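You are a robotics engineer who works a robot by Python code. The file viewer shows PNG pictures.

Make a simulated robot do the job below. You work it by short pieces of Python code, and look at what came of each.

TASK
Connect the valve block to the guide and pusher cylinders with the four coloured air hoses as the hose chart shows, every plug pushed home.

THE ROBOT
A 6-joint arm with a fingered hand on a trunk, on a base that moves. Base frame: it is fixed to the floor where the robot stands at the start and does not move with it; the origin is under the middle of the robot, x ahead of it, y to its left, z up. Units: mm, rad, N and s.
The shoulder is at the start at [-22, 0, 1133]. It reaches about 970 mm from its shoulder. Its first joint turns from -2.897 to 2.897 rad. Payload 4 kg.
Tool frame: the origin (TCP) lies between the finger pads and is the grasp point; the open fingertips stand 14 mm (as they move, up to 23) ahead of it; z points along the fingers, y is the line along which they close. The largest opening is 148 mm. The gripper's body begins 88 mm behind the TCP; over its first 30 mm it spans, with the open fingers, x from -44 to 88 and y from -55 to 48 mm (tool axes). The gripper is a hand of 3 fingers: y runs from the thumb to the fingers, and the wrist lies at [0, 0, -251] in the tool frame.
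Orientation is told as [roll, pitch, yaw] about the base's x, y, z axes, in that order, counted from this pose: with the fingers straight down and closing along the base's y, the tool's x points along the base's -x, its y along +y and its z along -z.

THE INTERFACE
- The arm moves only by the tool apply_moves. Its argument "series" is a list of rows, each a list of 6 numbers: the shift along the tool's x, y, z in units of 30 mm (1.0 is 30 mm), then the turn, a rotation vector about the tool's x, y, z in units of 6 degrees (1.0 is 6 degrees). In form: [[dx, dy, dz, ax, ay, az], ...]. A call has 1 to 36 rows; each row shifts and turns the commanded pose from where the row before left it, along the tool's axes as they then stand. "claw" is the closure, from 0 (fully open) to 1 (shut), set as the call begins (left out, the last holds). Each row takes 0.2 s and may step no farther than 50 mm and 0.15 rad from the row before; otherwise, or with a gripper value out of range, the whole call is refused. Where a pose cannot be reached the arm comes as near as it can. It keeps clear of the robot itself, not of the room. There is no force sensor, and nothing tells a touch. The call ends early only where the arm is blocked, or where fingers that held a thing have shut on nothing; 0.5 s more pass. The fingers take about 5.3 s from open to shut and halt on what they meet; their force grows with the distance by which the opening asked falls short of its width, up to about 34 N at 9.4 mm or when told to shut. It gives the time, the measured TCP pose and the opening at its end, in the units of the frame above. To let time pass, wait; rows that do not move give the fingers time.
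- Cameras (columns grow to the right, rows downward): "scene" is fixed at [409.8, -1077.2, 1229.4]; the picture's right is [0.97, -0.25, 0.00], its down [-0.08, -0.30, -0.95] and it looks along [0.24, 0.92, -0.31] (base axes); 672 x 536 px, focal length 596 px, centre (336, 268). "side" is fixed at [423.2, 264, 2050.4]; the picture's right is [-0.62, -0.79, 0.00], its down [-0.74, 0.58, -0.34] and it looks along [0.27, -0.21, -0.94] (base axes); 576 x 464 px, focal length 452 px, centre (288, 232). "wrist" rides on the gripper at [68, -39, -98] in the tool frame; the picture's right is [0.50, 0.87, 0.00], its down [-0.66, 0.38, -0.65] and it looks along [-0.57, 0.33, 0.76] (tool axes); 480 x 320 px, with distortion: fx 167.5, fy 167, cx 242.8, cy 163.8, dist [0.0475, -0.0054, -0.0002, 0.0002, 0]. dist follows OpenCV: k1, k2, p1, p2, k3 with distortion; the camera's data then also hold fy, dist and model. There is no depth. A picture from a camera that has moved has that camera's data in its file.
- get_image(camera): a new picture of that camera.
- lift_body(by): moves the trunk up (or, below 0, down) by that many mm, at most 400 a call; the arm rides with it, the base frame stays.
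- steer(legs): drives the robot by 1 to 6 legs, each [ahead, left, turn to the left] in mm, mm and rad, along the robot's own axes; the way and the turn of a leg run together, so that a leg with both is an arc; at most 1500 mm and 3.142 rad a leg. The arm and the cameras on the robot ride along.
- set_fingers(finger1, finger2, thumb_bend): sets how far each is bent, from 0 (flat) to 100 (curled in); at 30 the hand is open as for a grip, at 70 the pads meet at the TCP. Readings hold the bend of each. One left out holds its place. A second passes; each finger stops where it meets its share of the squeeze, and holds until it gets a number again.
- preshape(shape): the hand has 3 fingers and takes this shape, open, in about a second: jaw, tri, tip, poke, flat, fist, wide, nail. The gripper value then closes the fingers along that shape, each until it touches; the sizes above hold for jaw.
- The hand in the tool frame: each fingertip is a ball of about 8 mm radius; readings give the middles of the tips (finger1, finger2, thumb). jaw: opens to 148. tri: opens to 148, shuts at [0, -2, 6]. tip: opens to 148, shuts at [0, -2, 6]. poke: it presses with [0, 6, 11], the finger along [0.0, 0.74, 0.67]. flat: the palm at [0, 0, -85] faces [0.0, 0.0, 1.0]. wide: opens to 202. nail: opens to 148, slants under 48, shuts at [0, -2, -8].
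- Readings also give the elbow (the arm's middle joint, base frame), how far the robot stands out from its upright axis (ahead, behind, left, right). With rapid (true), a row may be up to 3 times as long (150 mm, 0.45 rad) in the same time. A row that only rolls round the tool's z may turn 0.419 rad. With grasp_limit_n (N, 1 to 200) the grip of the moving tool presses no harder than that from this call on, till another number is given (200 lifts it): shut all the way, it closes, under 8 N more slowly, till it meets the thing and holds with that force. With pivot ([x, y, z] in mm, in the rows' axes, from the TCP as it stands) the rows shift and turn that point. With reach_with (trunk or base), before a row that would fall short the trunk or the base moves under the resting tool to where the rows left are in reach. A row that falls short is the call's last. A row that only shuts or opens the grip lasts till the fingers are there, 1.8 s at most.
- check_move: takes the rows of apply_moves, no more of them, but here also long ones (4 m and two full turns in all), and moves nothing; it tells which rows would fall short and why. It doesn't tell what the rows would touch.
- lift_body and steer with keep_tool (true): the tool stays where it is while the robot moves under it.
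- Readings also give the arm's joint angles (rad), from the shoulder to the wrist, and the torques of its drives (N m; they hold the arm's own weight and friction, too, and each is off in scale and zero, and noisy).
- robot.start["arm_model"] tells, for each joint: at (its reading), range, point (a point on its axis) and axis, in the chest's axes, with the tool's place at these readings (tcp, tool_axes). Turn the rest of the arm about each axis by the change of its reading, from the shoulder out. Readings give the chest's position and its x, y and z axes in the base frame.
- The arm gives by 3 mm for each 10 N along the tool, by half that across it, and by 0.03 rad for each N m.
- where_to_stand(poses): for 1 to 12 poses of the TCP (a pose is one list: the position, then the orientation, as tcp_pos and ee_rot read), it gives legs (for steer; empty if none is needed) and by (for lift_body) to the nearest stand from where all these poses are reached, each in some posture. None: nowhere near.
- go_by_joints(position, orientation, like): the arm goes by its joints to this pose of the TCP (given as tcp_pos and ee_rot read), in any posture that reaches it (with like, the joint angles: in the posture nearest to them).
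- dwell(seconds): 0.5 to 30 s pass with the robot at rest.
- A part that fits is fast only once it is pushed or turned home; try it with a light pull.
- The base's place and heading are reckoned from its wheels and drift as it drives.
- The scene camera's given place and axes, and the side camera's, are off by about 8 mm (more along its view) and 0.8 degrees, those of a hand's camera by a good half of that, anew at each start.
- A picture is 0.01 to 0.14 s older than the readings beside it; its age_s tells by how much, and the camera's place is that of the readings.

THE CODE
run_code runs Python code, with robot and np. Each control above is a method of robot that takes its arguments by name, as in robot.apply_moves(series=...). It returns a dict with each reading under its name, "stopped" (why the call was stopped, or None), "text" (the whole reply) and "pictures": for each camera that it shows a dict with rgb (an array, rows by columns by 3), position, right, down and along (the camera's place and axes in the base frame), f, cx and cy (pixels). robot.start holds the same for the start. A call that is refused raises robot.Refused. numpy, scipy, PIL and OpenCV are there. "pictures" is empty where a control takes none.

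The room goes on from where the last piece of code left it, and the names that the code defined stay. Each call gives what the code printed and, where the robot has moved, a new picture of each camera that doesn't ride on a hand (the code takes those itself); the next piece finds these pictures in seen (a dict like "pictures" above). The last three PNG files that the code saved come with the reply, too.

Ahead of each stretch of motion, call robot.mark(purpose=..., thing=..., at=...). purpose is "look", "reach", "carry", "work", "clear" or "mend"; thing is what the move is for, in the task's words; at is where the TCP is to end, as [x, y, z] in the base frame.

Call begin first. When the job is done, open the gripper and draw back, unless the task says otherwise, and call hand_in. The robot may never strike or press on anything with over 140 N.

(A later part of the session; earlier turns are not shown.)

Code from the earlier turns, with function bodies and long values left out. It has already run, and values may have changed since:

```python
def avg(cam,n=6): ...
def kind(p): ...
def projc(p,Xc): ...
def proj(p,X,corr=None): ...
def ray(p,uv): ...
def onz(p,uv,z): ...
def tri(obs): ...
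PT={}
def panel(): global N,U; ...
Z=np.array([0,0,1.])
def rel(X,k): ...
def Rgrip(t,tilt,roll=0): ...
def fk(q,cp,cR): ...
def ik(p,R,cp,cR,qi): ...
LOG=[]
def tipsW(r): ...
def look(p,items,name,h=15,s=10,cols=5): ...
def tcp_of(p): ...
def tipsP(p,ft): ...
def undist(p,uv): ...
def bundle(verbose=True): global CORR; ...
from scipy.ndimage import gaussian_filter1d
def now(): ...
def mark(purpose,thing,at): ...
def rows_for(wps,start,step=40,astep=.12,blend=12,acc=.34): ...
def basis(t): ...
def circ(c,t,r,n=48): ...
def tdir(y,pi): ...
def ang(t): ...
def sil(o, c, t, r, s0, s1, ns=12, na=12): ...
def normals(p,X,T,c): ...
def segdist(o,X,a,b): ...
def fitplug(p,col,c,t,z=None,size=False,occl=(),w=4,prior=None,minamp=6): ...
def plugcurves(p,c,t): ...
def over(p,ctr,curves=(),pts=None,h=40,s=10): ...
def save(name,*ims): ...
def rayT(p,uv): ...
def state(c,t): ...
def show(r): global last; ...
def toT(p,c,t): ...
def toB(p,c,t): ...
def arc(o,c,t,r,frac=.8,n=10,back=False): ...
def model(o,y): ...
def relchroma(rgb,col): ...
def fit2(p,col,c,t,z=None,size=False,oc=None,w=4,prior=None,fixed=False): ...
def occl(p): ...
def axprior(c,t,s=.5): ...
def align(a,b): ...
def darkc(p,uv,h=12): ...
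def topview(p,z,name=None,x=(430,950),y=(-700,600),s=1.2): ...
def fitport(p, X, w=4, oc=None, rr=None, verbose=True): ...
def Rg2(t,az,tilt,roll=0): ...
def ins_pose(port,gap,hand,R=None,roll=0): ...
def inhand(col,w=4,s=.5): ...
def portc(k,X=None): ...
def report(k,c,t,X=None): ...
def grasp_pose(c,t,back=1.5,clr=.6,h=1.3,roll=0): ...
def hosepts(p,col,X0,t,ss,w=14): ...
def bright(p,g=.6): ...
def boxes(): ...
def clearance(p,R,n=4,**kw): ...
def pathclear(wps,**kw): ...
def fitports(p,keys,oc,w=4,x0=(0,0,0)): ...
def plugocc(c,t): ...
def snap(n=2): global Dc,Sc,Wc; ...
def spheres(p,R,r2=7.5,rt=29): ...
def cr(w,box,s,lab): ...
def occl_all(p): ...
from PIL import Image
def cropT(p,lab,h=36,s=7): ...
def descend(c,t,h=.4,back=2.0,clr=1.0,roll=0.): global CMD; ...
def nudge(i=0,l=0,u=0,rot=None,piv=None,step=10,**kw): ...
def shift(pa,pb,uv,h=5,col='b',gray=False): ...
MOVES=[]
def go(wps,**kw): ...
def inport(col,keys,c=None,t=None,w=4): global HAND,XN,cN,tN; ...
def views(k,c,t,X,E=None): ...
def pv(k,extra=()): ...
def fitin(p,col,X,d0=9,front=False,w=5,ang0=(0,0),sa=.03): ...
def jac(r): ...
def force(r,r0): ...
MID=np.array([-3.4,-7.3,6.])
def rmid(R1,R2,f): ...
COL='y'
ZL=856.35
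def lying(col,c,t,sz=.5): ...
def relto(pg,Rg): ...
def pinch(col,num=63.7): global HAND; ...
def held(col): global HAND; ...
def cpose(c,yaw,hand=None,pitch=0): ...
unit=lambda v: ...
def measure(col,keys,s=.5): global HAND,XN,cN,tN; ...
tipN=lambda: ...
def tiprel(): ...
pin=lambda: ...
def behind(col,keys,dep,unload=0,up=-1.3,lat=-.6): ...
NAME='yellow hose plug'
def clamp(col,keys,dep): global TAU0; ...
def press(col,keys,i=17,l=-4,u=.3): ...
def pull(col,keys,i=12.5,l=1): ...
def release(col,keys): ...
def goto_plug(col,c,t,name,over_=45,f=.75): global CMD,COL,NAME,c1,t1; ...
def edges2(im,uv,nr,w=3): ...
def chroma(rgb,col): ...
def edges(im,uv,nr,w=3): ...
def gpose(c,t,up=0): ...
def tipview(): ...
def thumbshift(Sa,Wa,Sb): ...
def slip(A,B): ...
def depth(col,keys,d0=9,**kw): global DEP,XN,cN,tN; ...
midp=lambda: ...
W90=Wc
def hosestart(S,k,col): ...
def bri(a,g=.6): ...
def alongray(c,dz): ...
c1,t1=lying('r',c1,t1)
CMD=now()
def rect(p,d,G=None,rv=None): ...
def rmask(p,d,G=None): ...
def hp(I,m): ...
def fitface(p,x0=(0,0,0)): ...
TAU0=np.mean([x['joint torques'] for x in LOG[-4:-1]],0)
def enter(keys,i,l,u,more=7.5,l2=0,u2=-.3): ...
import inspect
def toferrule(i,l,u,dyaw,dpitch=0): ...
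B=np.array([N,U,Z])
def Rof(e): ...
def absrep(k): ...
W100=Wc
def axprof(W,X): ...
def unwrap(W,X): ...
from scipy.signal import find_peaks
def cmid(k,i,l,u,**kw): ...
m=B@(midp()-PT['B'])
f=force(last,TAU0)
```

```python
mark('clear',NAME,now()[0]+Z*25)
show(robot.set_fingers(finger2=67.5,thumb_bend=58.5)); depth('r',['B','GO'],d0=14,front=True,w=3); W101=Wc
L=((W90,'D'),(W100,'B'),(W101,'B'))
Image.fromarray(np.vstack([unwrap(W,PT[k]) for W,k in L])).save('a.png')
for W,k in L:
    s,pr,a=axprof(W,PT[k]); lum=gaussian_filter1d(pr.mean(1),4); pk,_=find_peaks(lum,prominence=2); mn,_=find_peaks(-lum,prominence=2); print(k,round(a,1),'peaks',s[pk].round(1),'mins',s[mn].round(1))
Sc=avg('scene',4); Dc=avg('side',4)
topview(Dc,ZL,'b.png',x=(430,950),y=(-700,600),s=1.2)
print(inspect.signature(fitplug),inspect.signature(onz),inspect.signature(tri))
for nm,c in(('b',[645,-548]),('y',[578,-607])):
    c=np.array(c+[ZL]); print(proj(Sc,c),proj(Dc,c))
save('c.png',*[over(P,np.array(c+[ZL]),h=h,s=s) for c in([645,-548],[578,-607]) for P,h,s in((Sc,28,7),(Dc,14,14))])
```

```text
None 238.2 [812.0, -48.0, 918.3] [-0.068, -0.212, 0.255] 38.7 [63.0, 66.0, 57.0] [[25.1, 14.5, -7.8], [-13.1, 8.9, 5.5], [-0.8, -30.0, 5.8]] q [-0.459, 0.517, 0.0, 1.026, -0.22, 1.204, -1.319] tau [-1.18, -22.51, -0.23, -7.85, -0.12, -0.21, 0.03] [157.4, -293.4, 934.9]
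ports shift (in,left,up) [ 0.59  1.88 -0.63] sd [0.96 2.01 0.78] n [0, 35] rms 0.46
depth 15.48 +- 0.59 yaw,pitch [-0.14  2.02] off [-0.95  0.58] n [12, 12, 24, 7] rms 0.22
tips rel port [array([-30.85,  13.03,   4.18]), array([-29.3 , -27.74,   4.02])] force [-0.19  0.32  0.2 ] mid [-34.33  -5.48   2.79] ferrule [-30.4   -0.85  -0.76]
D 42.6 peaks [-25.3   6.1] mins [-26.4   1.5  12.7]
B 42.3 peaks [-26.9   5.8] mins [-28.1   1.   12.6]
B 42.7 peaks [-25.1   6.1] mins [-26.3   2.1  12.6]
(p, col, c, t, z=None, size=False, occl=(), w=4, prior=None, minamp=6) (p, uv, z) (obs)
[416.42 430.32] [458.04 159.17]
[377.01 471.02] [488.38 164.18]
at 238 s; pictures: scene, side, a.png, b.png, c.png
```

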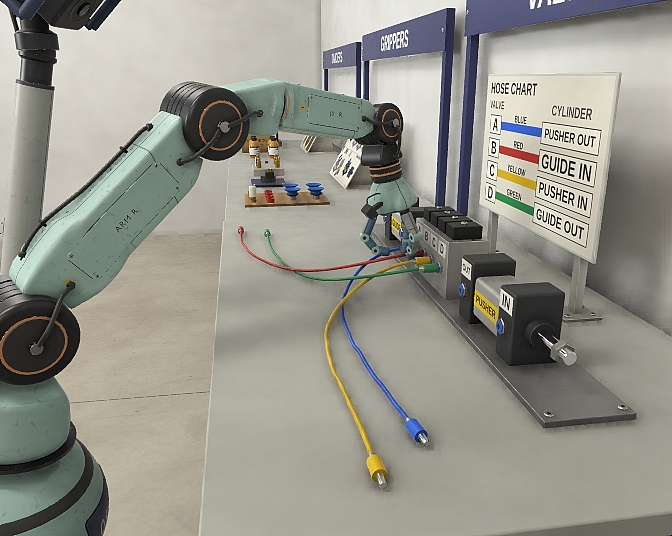

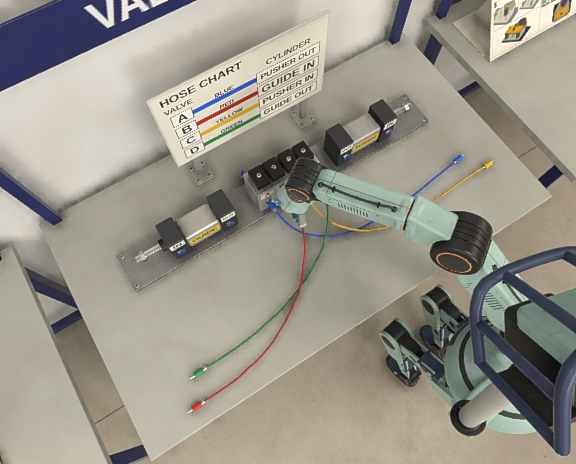

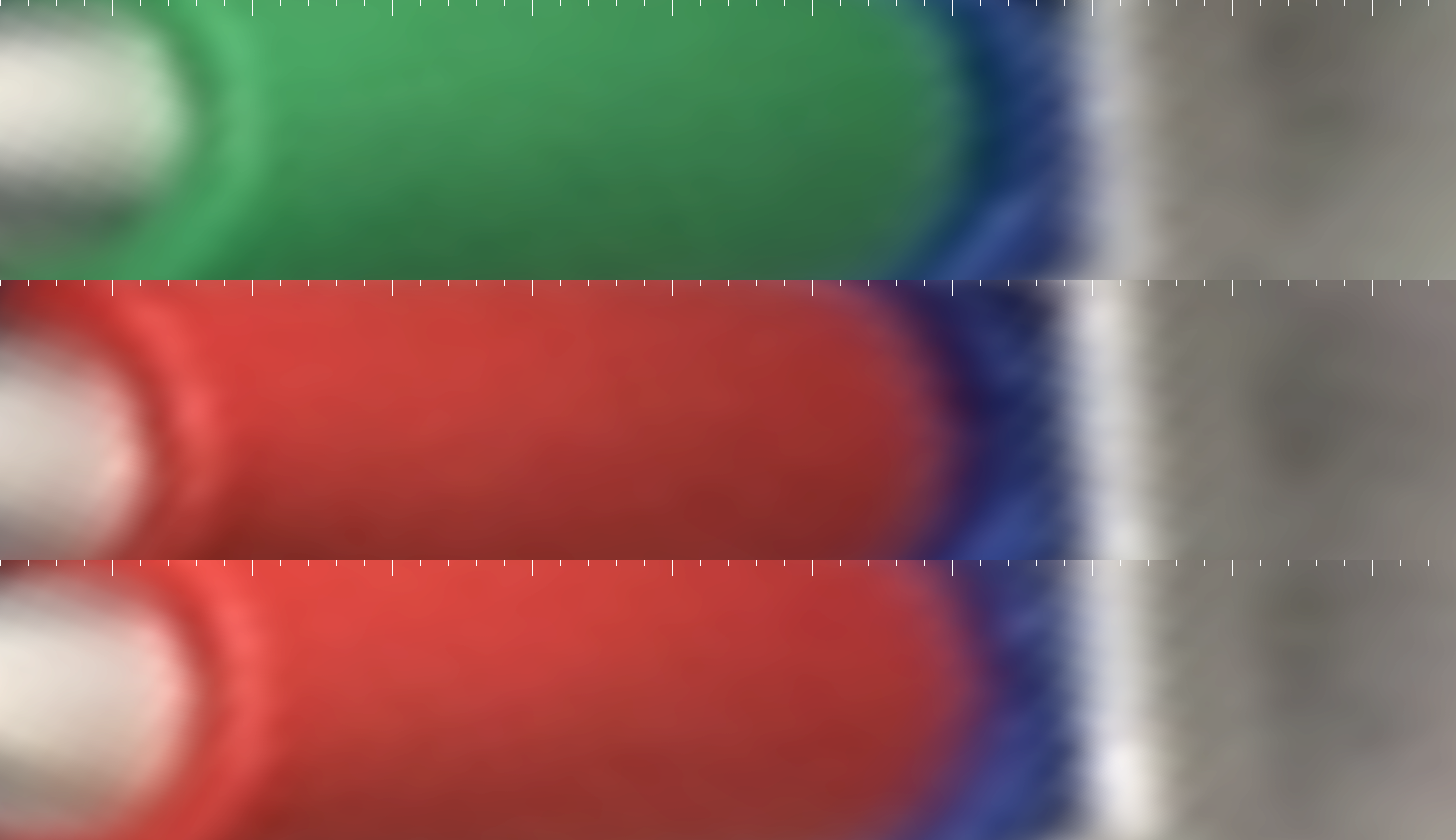

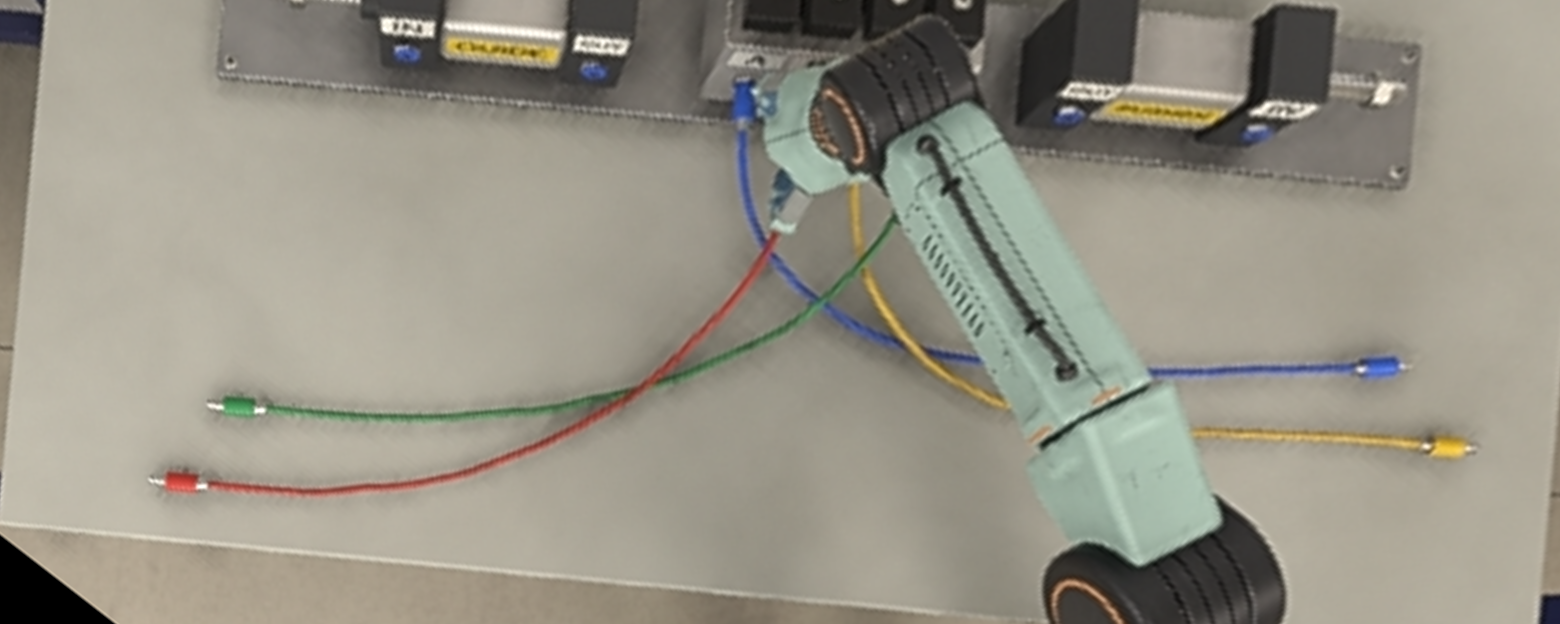

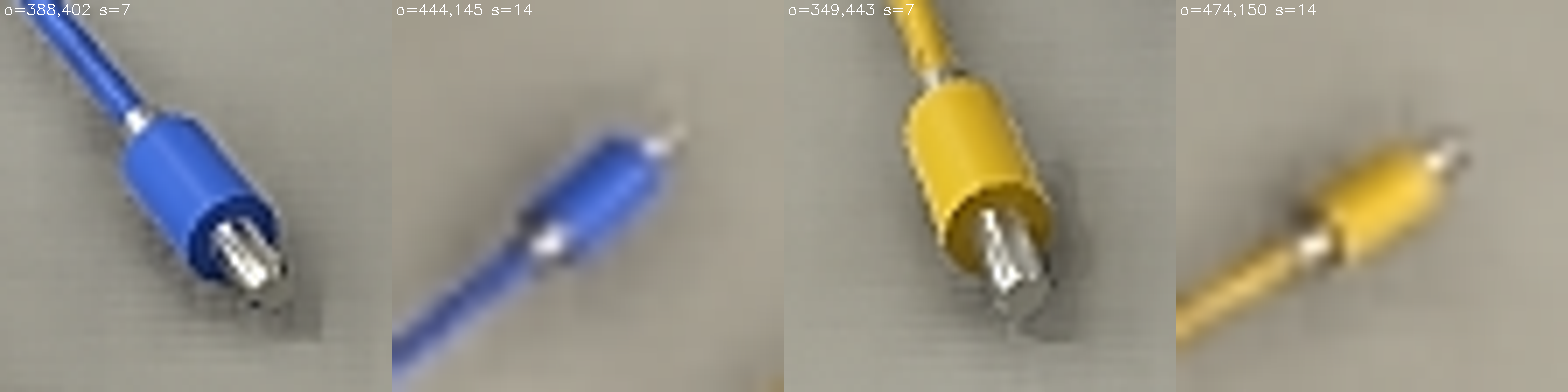

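```python
def scenefit(col,c,yaw):
    c=np.array(list(c[:2])+[ZL]); t=tdir(np.radians(yaw),0)
    for w in(4,2): c,t,E=fitplug(Sc,col,c,t,w=w,prior=lambda y:[y[4]/.002,(y[2]-ZL)/.05])
    return c,t,E
cb,tb,E=scenefit('b',[645,-548],-88); cy,ty,E2=scenefit('y',[578,-607],-93)
save('a.png',over(Sc,cb,plugcurves(Sc,cb,tb),E,h=28,s=9),over(Sc,cy,plugcurves(Sc,cy,ty),E2,h=28,s=9))
CMD=now(); p,R=CMD; ph,Rh=gpose(cb,tb,17)
wps=[(p+Z*28-N*4+U*1.5,R),(ph*.75+p*.25+Z*45,rmid(R,Rh,.8)),(ph,Rh)]
print(pathclear(wps,rt=33,r2=14)); rows=rows_for(wps,CMD,step=45,astep=.14,blend=10); print(len(rows),robot.check_move(series=rows)['text'])
```

```text
plug b [ 644.95 -548.33  856.35] [-86.74   0.01] [ 8.  25.4] n 42 rms px 0.18 sd [0.09 0.22 0.05] [0.62 0.12]
plug b [ 644.95 -548.33  856.35] [-86.74   0.01] [ 8.  25.4] n 42 rms px 0.18 sd [0.09 0.22 0.05] [0.63 0.11]
plug y [ 578.86 -603.15  856.35] [-94.31   0.02] [ 8.  25.4] n 42 rms px 0.3 sd [0.09 0.19 0.05] [0.61 0.12]
plug y [ 578.86 -603.14  856.35] [-94.26   0.02] [ 8.  25.4] n 42 rms px 0.3 sd [0.1  0.19 0.05] [0.62 0.12]
(18.5, 'F2dip', 'A')
15 every row is in reach
fingertips at the last pose, as now bent (base frame): [[663.0, -507.0, 879.0], [669.0, -548.0, 876.0], [628.0, -548.0, 875.0]]
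at 238 s; pictures: scene, side, a.png
```

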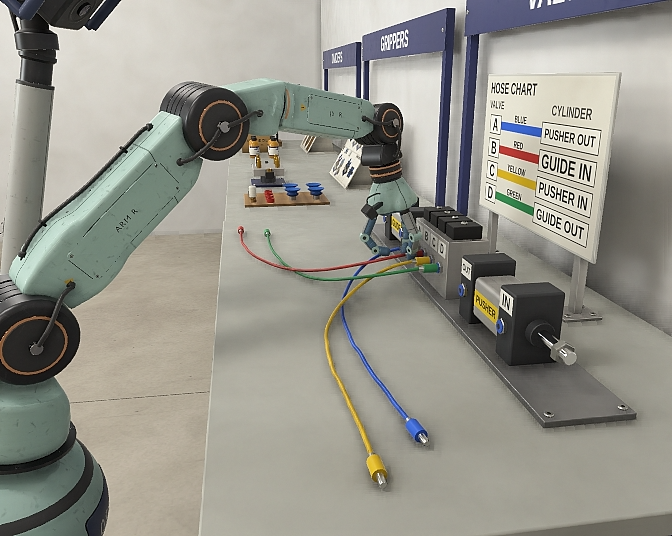

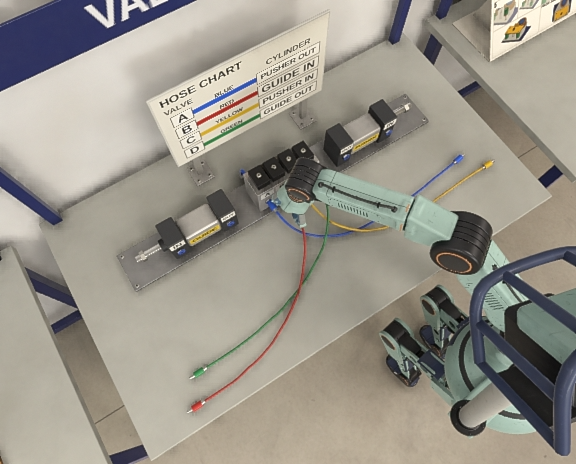

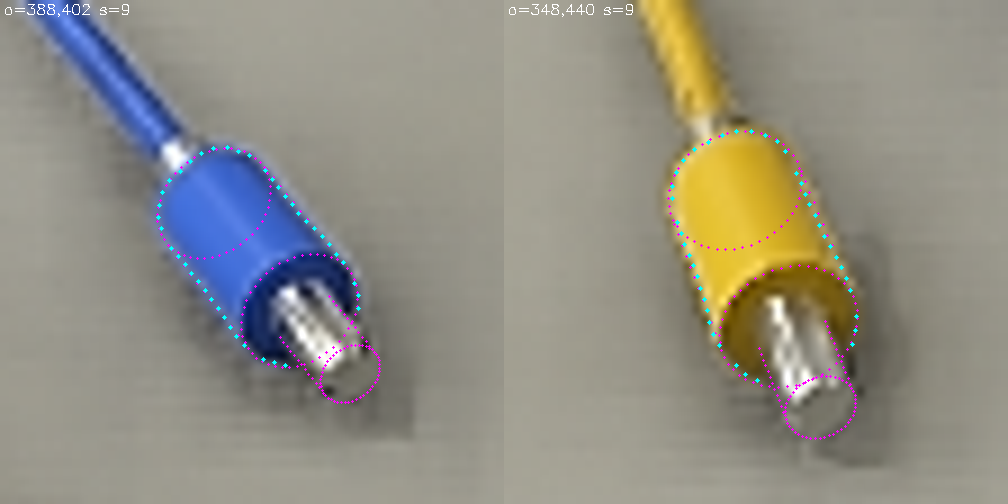

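```python
def goto_plug(col,c,t,name,over_=50,f=.75,rise=38):
    global CMD,COL,NAME,c1,t1
    CMD=now(); p,R=CMD; ph,Rh=gpose(c,t,17)
    wps=[(p+Z*rise-N*6+U*3,R),(ph*f+p*(1-f)+Z*over_,rmid(R,Rh,.8)),(ph,Rh)]
    pc=pathclear(wps,rt=33,r2=14); print(pc); assert pc[0]>6
    mark('reach',name,gpose(c,t)[0]); COL=col; NAME=name
    go(wps,step=45,astep=.14,blend=10)
    show(robot.set_fingers(finger2=70.3,thumb_bend=57))
    c1,t1=lying(col,c,t)
EXTRA=[]; GC=np.array([-3.9,-13.4,9.9])
goto_plug('b',cb,tb,'blue hose plug'); tipview(); print(c1-cb)
```

```text
(18.5, 'F2dip', 'A')
None 241.8 [657.1, -536.5, 880.2] [-0.053, -0.269, -1.241] 38.7 [63.0, 67.0, 57.0] [[25.1, 14.5, -7.8], [-12.3, 6.8, 5.8], [0.4, -31.3, 6.4]] q [0.408, 0.175, 0.0, 1.714, -0.187, 0.915, -0.611] tau [1.18, -16.67, -0.18, -7.04, -0.3, -0.13, 0.06] [157.4, -293.3, 934.9]
15 rows; err [-0.48  0.89 -2.15] [ 0.37 -0.17  0.31]
None 242.6 [657.2, -536.3, 880.3] [-0.053, -0.271, -1.241] 40.9 [63.0, 70.0, 56.0] [[25.1, 14.5, -7.8], [-6.0, 4.7, 5.9], [0.1, -32.5, 6.3]] q [0.408, 0.175, 0.0, 1.714, -0.187, 0.915, -0.609] tau [1.59, -16.25, -0.22, -7.3, -0.21, -0.12, -0.02] [157.4, -293.4, 934.9]
plug b [ 645.13 -550.58  856.21] [-87.05   0.  ] [ 8.  25.4] n 35 rms px 0.1 sd [0.21 0.44 0.42] [0.43 0.11]
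plug b [ 645.09 -550.46  856.31] [-87.02   0.  ] [ 8.  25.4] n 35 rms px 0.1 sd [0.17 0.34 0.32] [0.43 0.11]
tips rel plug (fwd,left,up) [array([-42.09,  18.65,  22.81]), array([-7.02, 17.69, 18.4 ]), array([ -2.91, -19.79,  18.34])]
in tool free [ -3.05 -13.2   25.28] fused (array([ -2.95, -13.21,  25.14]), array([-0.93, -0.26,  0.27]))
[ 0.13 -2.12 -0.03]
at 243 s; pictures: scene, side, a.png, b.png
```

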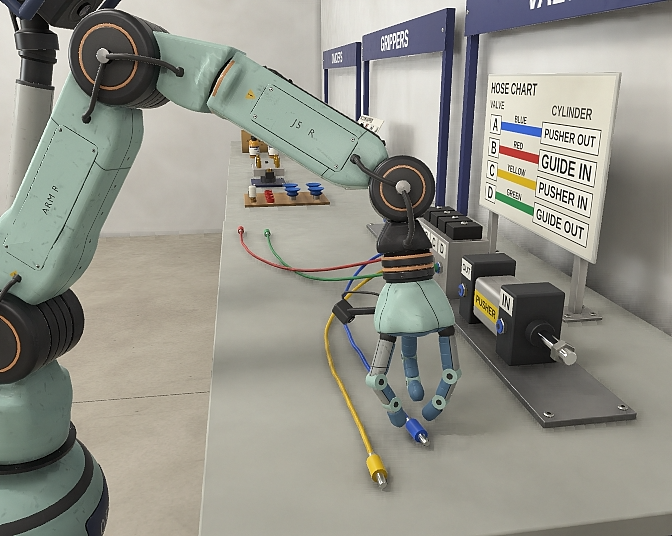

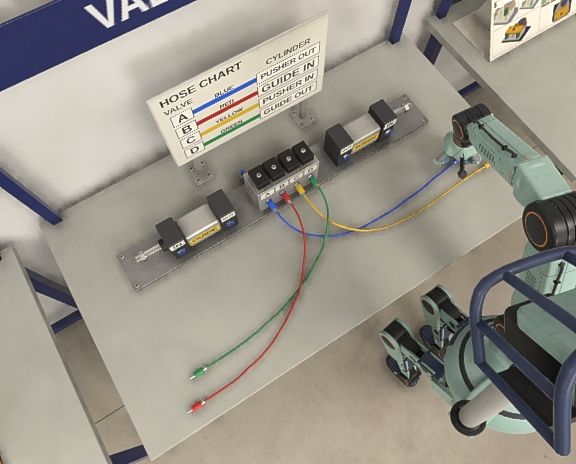

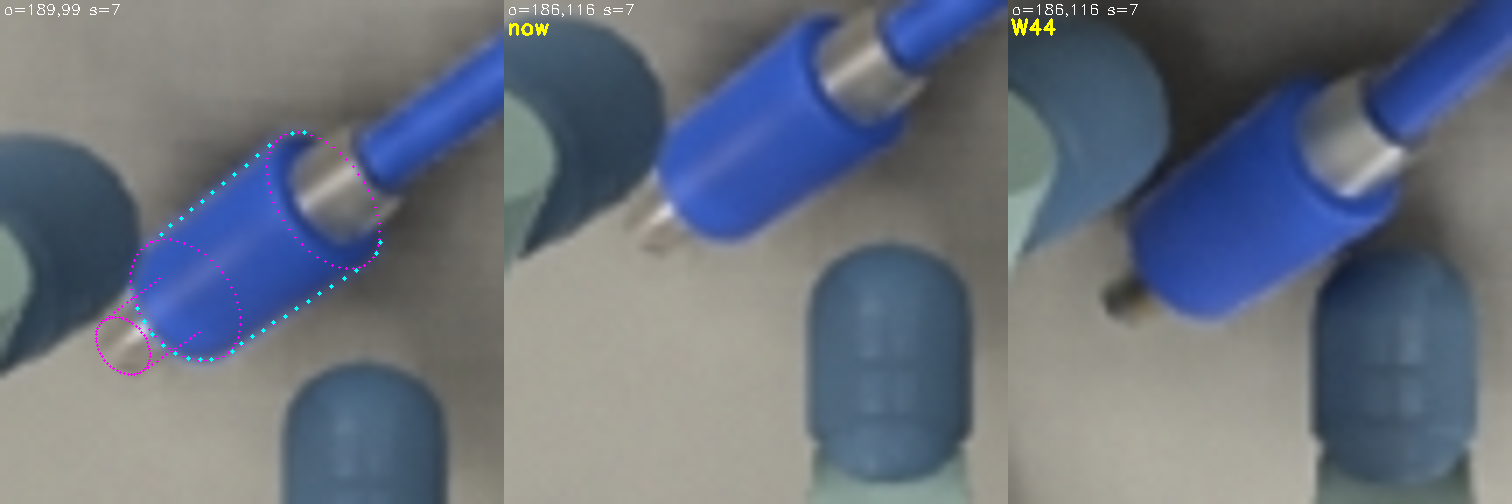

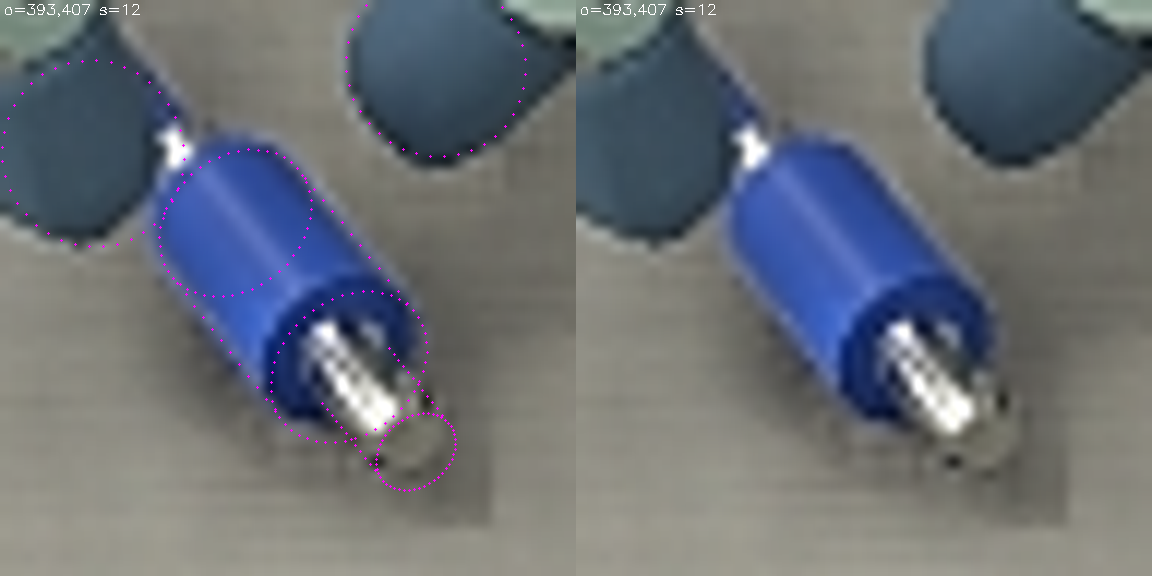

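```python
TAU0=np.mean([l['joint torques'] for l in LOG[-2:]],0)
go([relto(*gpose(c1,t1))],step=12); c1,t1=lying('b',c1,t1); tipview(); print(force(last,TAU0))
```

```text
None 244.0 [657.8, -539.8, 862.9] [-0.06, -0.278, -1.253] 40.9 [63.0, 70.0, 56.0] [[25.1, 14.5, -7.8], [-7.2, 4.0, 4.6], [0.1, -32.5, 6.3]] q [0.405, 0.201, 0.0, 1.726, -0.209, 0.881, -0.576] tau [1.77, -16.29, -0.17, -6.8, -0.21, -0.19, -0.02] [157.3, -293.3, 934.9]
3 rows; err [ 0.24  2.67 -4.18] [0.18 0.1  0.13]
plug b [ 645.93 -549.19  855.38] [-86.7  -0. ] [ 8.  25.4] n 40 rms px 0.13 sd [0.19 0.42 0.32] [0.37 0.11]
plug b [ 645.82 -548.96  855.57] [-86.61  -0.  ] [ 8.  25.4] n 40 rms px 0.13 sd [0.18 0.39 0.3 ] [0.37 0.11]
tips rel plug (fwd,left,up) [array([-38.7 ,  19.57,   6.06]), array([-2.69, 17.43,  3.56]), array([ -0.32, -19.73,   2.21])]
in tool free [ -4.64 -13.27   8.89] fused (array([ -4.45, -13.32,   8.65]), array([-0.93, -0.24,  0.28]))
[ 0.17 -0.27 -1.06]
at 244 s; pictures: scene, side, a.png, b.png
```

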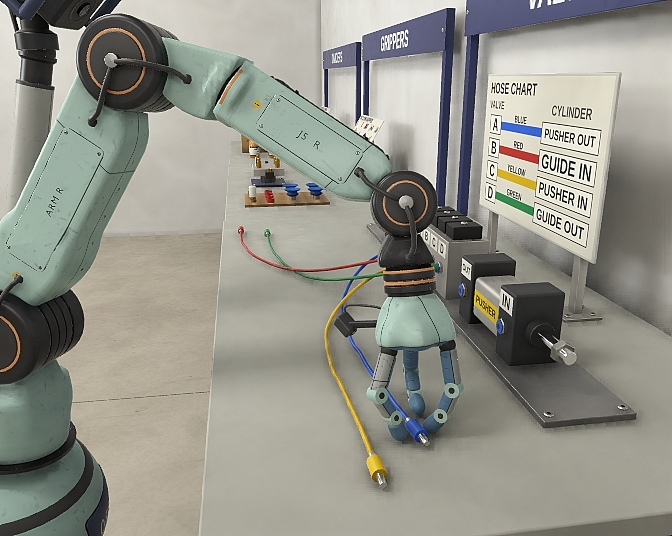

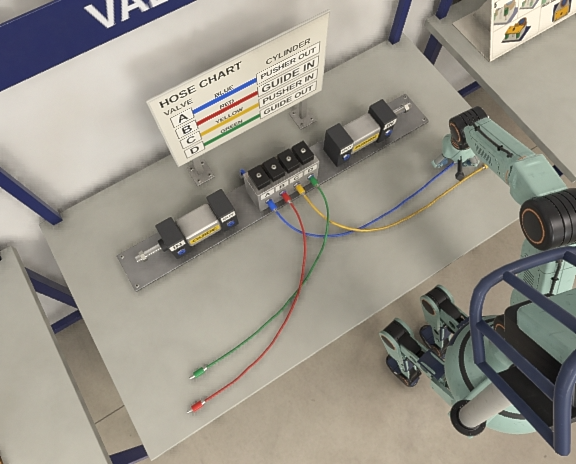

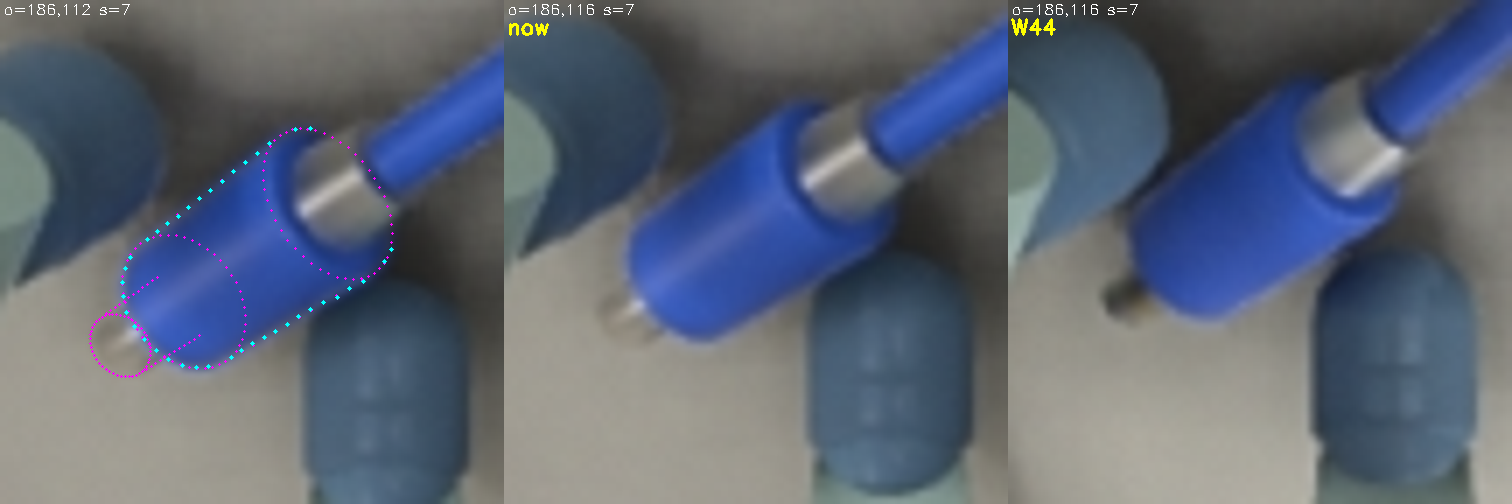

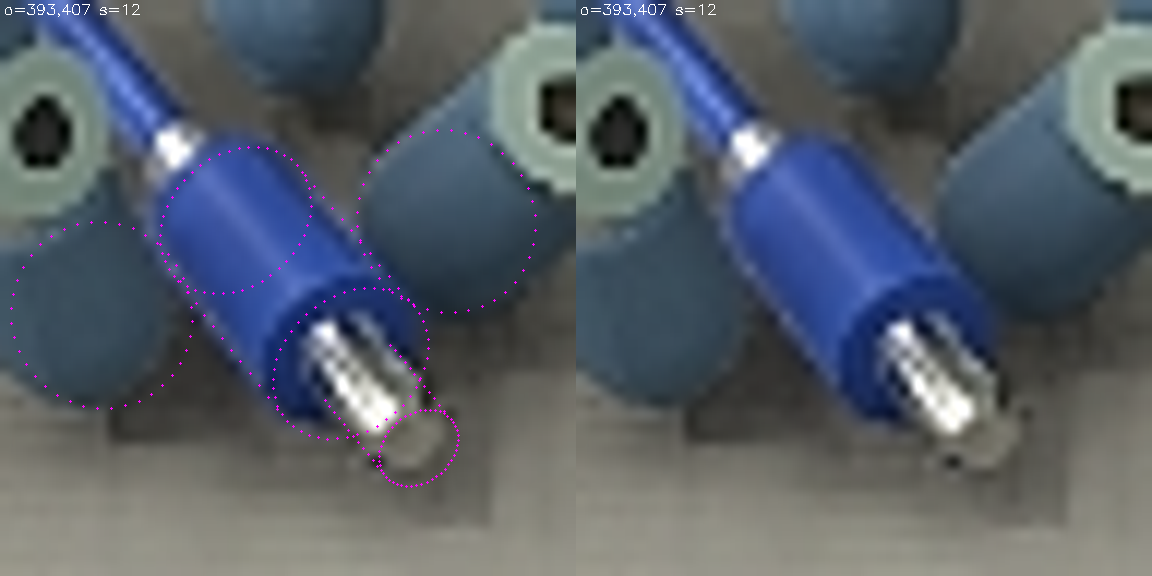

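```python
W102=Wc
for j,m in enumerate(MOVES):
    dc=m['c1'][0]-m['c0'][0]; dn=m['n1'][0]-m['n0'][0]
    if m['n1'][0][2]<875 or np.linalg.norm(dc)<4: print(j,'z',round(m['n1'][0][2],1),'cmd',dc.round(1),'got',dn.round(1),'dq',(np.subtract(m['q1'],m['q0'])*1000).round(0))
W_=avg('wrist',4); print(np.abs(W_['rgb'].astype(int)-Wc['rgb'])[150:190,228:256].mean())
```

```text
3 z 918.2 cmd [0.1 1.3 0.3] got [1.3 2.3 0.2] dq [ -2.   5.   0. -10.   4.   2.  -5.]
7 z 915.0 cmd [ 2.8 -1.8 -0.3] got [ 0.4 -1.7 -0.4] dq [  4.   6.   0. -13.   3.   7.  -4.]
10 z 863.9 cmd [ -1.2   1.5 -18.5] got [ -1.8   1.8 -18.2] dq [  2.  17.   0.  30.   5. -46. -10.]
11 z 871.6 cmd [0. 0. 8.] got [-1.6  1.3  4.9] dq [-6. -9.  0. -8. -3. 18.  9.]
17 z 919.3 cmd [ 3.4 -1.2 -0.5] got [ 3.1 -2.  -1.8] dq [  3.  10.   0. -20.   3.   7.  -7.]
19 z 919.5 cmd [-3.4  1.4  0. ] got [-1.  -0.   0.9] dq [-3. -8.  0. 13. -5. -7.  7.]
23 z 912.7 cmd [-2.   0.2  0. ] got [-2.3  1.6 -1.6] dq [-2. -1.  0.  4.  0. -2.  2.]
25 z 863.8 cmd [ -0.5  -1.4 -15.8] got [ -1.2  -3.2 -15.9] dq [  2.   7.   0.  47. -24. -61.  42.]
28 z 916.3 cmd [ 0.3 -0.4 -2. ] got [-0.3 -0.4 -2.7] dq [ 2.  1.  0.  0.  0. -4. -2.]
31 z 916.6 cmd [ 3.  -0.6 -0.4] got [ 4.3 -2.  -1. ] dq [  3.  12.   0. -23.   2.   9.  -6.]
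32 z 916.5 cmd [-2.8  0.6  0. ] got [-2.   2.  -0.1] dq [-1. -9.  0. 14. -2. -9.  2.]
34 z 912.5 cmd [ 2.8 -0.3 -0.8] got [ 2.  -1.  -1.4] dq [  3.   9.   0. -16.   4.   5.  -4.]
41 z 863.9 cmd [  1.7  -1.  -13.7] got [  3.4  -1.2 -14.7] dq [  7.  21.   0.  17. -12. -42. -12.]
42 z 865.5 cmd [-1.9  0.9 -1. ] got [-2.2  0.5  1.6] dq [-4. -2.  0.  4. -2.  0.  4.]
43 z 863.5 cmd [ 0.   0.  -1.2] got [ 0.7  1.2 -2. ] dq [ 0.  0.  0.  2.  0. -3.  2.]
46 z 915.0 cmd [ 0.2  2.1 -1.4] got [ 1.4  1.8 -4.1] dq [-6.  9.  0. -7. -2.  0.  4.]
47 z 916.4 cmd [ 1.5 -0.2 -0.2] got [0.8 0.6 1.4] dq [ 2.  4.  0. -8.  2.  5. -2.]
48 z 916.7 cmd [-1.1 -1.5  0. ] got [-1.3 -2.3  0.3] dq [ 2. -7.  0. 14.  0. -9.  0.]
49 z 916.1 cmd [ 3.2 -0.3  0. ] got [ 4.2  0.1 -0.5] dq [  3.  12.   0. -21.   0.   9.  -3.]
51 z 915.8 cmd [ 3.  -0.3  0.4] got [3.8 1.3 0.8] dq [  0.  16.   0. -28.   0.  14.  -2.]
52 z 915.7 cmd [-2.8 -0.   0. ] got [-1.7 -0.7 -0.1] dq [ 0. -7.  0. 11.  0. -7.  0.]
54 z 912.3 cmd [2.3 0.1 0. ] got [ 1.5 -0.1  0.8] dq [  3.   7.   0. -12.   2.   7.  -3.]
59 z 915.6 cmd [ 2.4  2.5 -0.6] got [1.8 2.8 0. ] dq [ -4.  14.   0. -22.   0.   8.   2.]
63 z 861.8 cmd [  0.5  -3.2 -15. ] got [  1.1  -1.6 -17.2] dq [ -3.  26.   0.  12. -22. -34.  33.]
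3.518154761904762
at 244 s; pictures: none, as the robot has not moved
```

```python
p,R=CMD; go([(p+Z*.8-np.cross(Z,t1)*.3,R)],step=12); c1,t1=lying('b',c1,t1); tipview(); print(force(last,TAU0))
```

```text
None 244.7 [657.9, -540.8, 865.3] [-0.057, -0.28, -1.254] 40.9 [63.0, 70.0, 56.0] [[25.1, 14.5, -7.8], [-5.9, 3.2, 7.7], [0.1, -32.5, 6.3]] q [0.405, 0.199, 0.0, 1.726, -0.209, 0.883, -0.576] tau [1.36, -14.24, -0.26, -5.06, -0.01, 0.18, 0.05] [157.3, -293.3, 934.9]
1 rows; err [ 1.57  0.55 -2.91] [ 0.12 -0.16  0.27]
plug b [ 646.35 -551.13  855.85] [-86.4   0. ] [ 8.  25.4] n 40 rms px 0.18 sd [0.2  0.45 0.36] [0.42 0.11]
plug b [ 646.29 -551.    855.95] [-86.5  -0. ] [ 8.  25.4] n 40 rms px 0.17 sd [0.17 0.38 0.3 ] [0.41 0.11]
tips rel plug (fwd,left,up) [array([-38.54,  20.15,   7.74]), array([-2.68, 16.97,  1.99]), array([ -0.13, -19.12,   3.77])]
in tool free [ -3.8  -13.75  10.3 ] fused (array([ -3.68, -13.77,  10.17]), array([-0.93, -0.24,  0.28]))
[-0.88  0.12 -4.78]
at 245 s; pictures: scene, side, a.png, b.png
```

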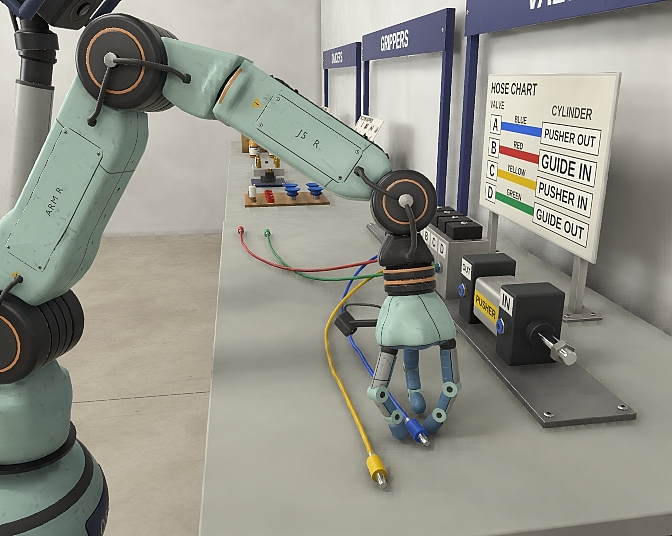

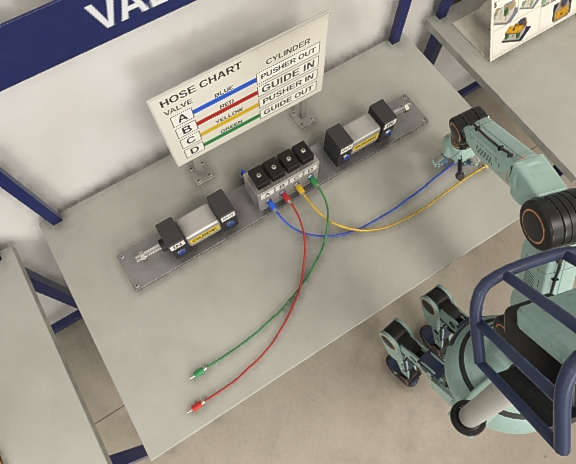

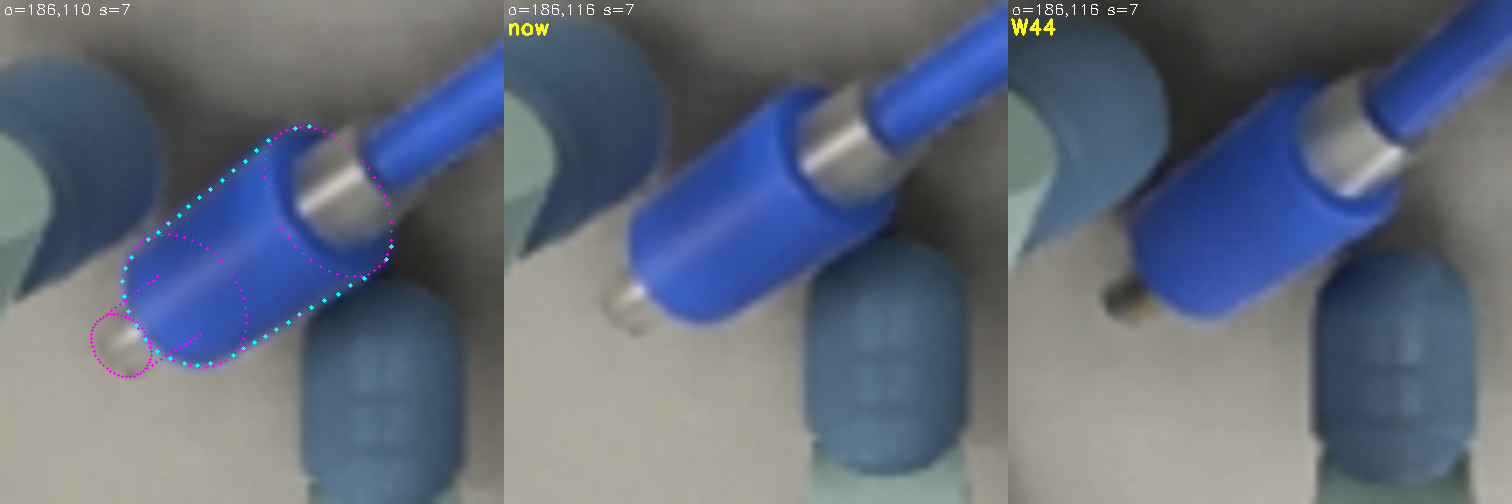

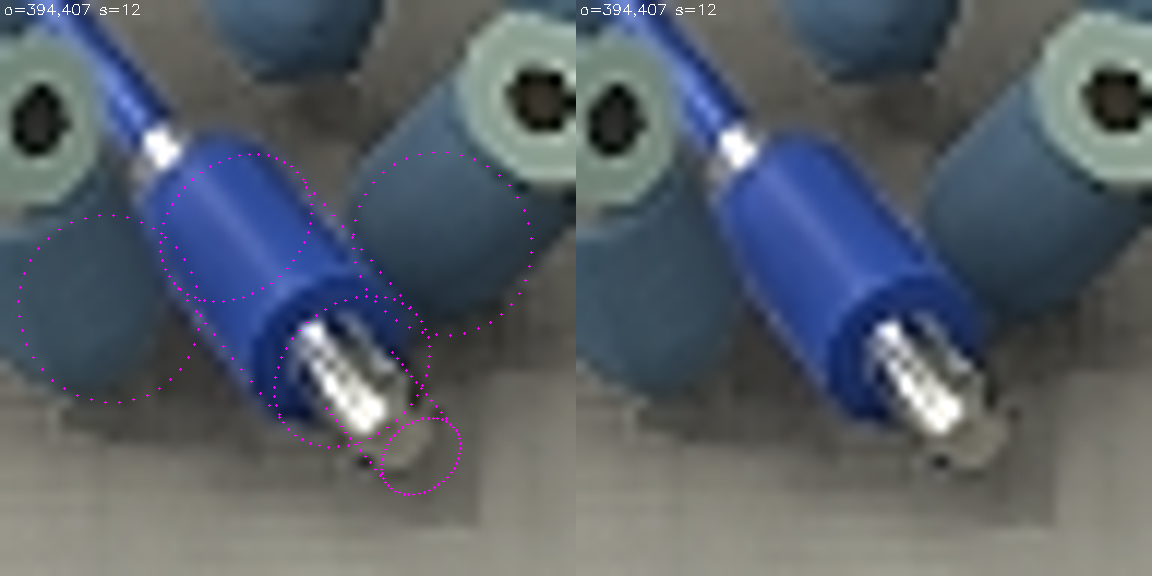

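```python
r=robot.get_image(camera='wrist'); print({k:v for k,v in r.items() if k not in('pictures',)})
W103=Wc; snap()
save('a.png',cropT(W102,'before'),cropT(W103,'after'),cropT(Wc,'now'))
Sc=avg('scene',4); save('b.png',over(Sc,c1+Z*25,h=60,s=8))
```

```text
{'stopped': None, 'text': 'taken', 'taken': ''}
at 245 s; pictures: a.png, b.png
```

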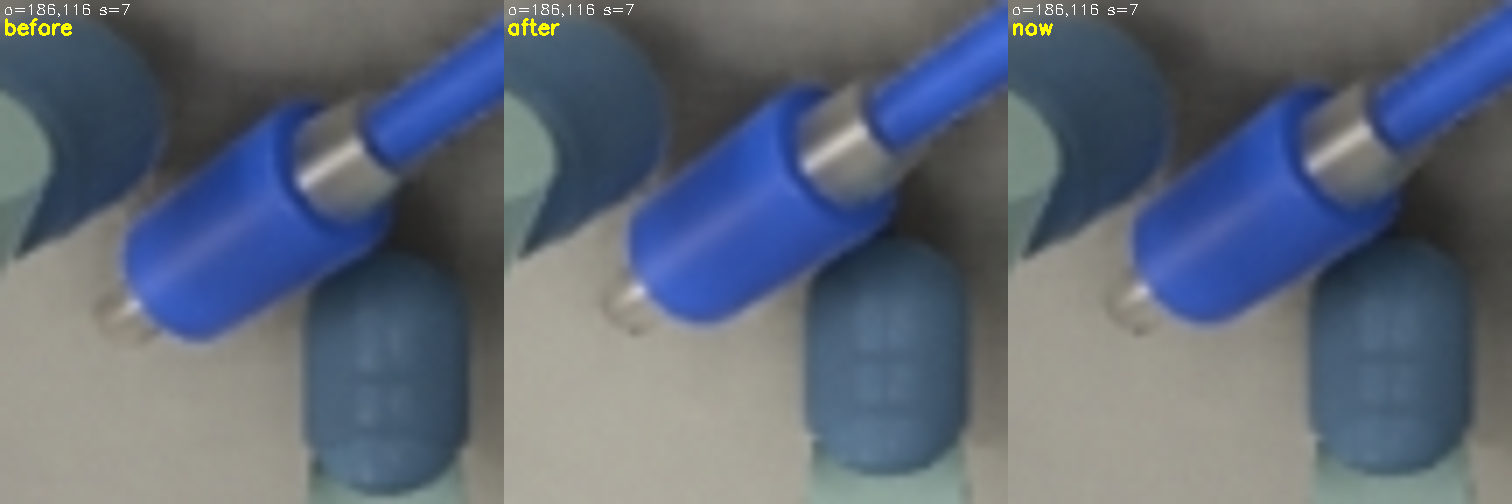

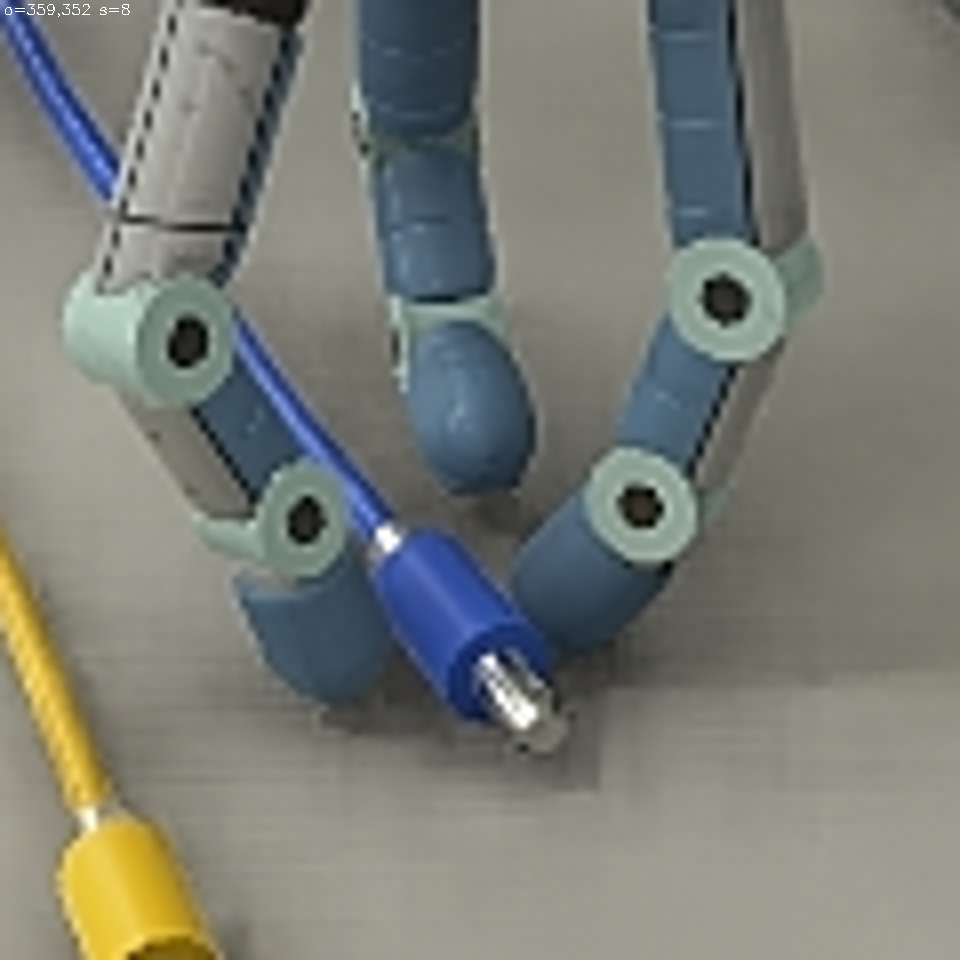

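```python
p,R=CMD; go([(p+Z*1.1,R)],step=12); c1,t1=lying('b',c1,t1); tipview(); print(force(last,TAU0))
```

```text
None 245.4 [657.4, -540.7, 865.4] [-0.061, -0.276, -1.252] 40.9 [63.0, 69.0, 56.0] [[25.1, 14.5, -7.8], [-7.9, 6.1, 5.5], [0.1, -32.5, 6.3]] q [0.405, 0.199, 0.0, 1.724, -0.208, 0.887, -0.578] tau [1.54, -16.21, -0.05, -7.59, -0.21, -0.11, 0.01] [157.4, -293.4, 934.9]
1 rows; err [ 2.02  1.42 -4.96] [0.16 0.02 0.18]
plug b [ 647.45 -550.41  854.84] [-86.53   0.  ] [ 8.  25.4] n 40 rms px 0.14 sd [0.19 0.42 0.33] [0.4  0.11]
plug b [ 647.31 -550.15  855.06] [-86.42  -0.01] [ 8.  25.4] n 40 rms px 0.14 sd [0.18 0.39 0.31] [0.39 0.11]
tips rel plug (fwd,left,up) [array([-38.56,  19.67,   7.68]), array([-2.15, 19.66,  4.4 ]), array([ -0.27, -19.72,   3.8 ])]
in tool free [ -4.13 -13.14  10.47] fused (array([ -3.92, -13.2 ,  10.17]), array([-0.93, -0.24,  0.28]))
[0.14 0.19 0.53]
at 245 s; pictures: scene, side, a.png, b.png
```

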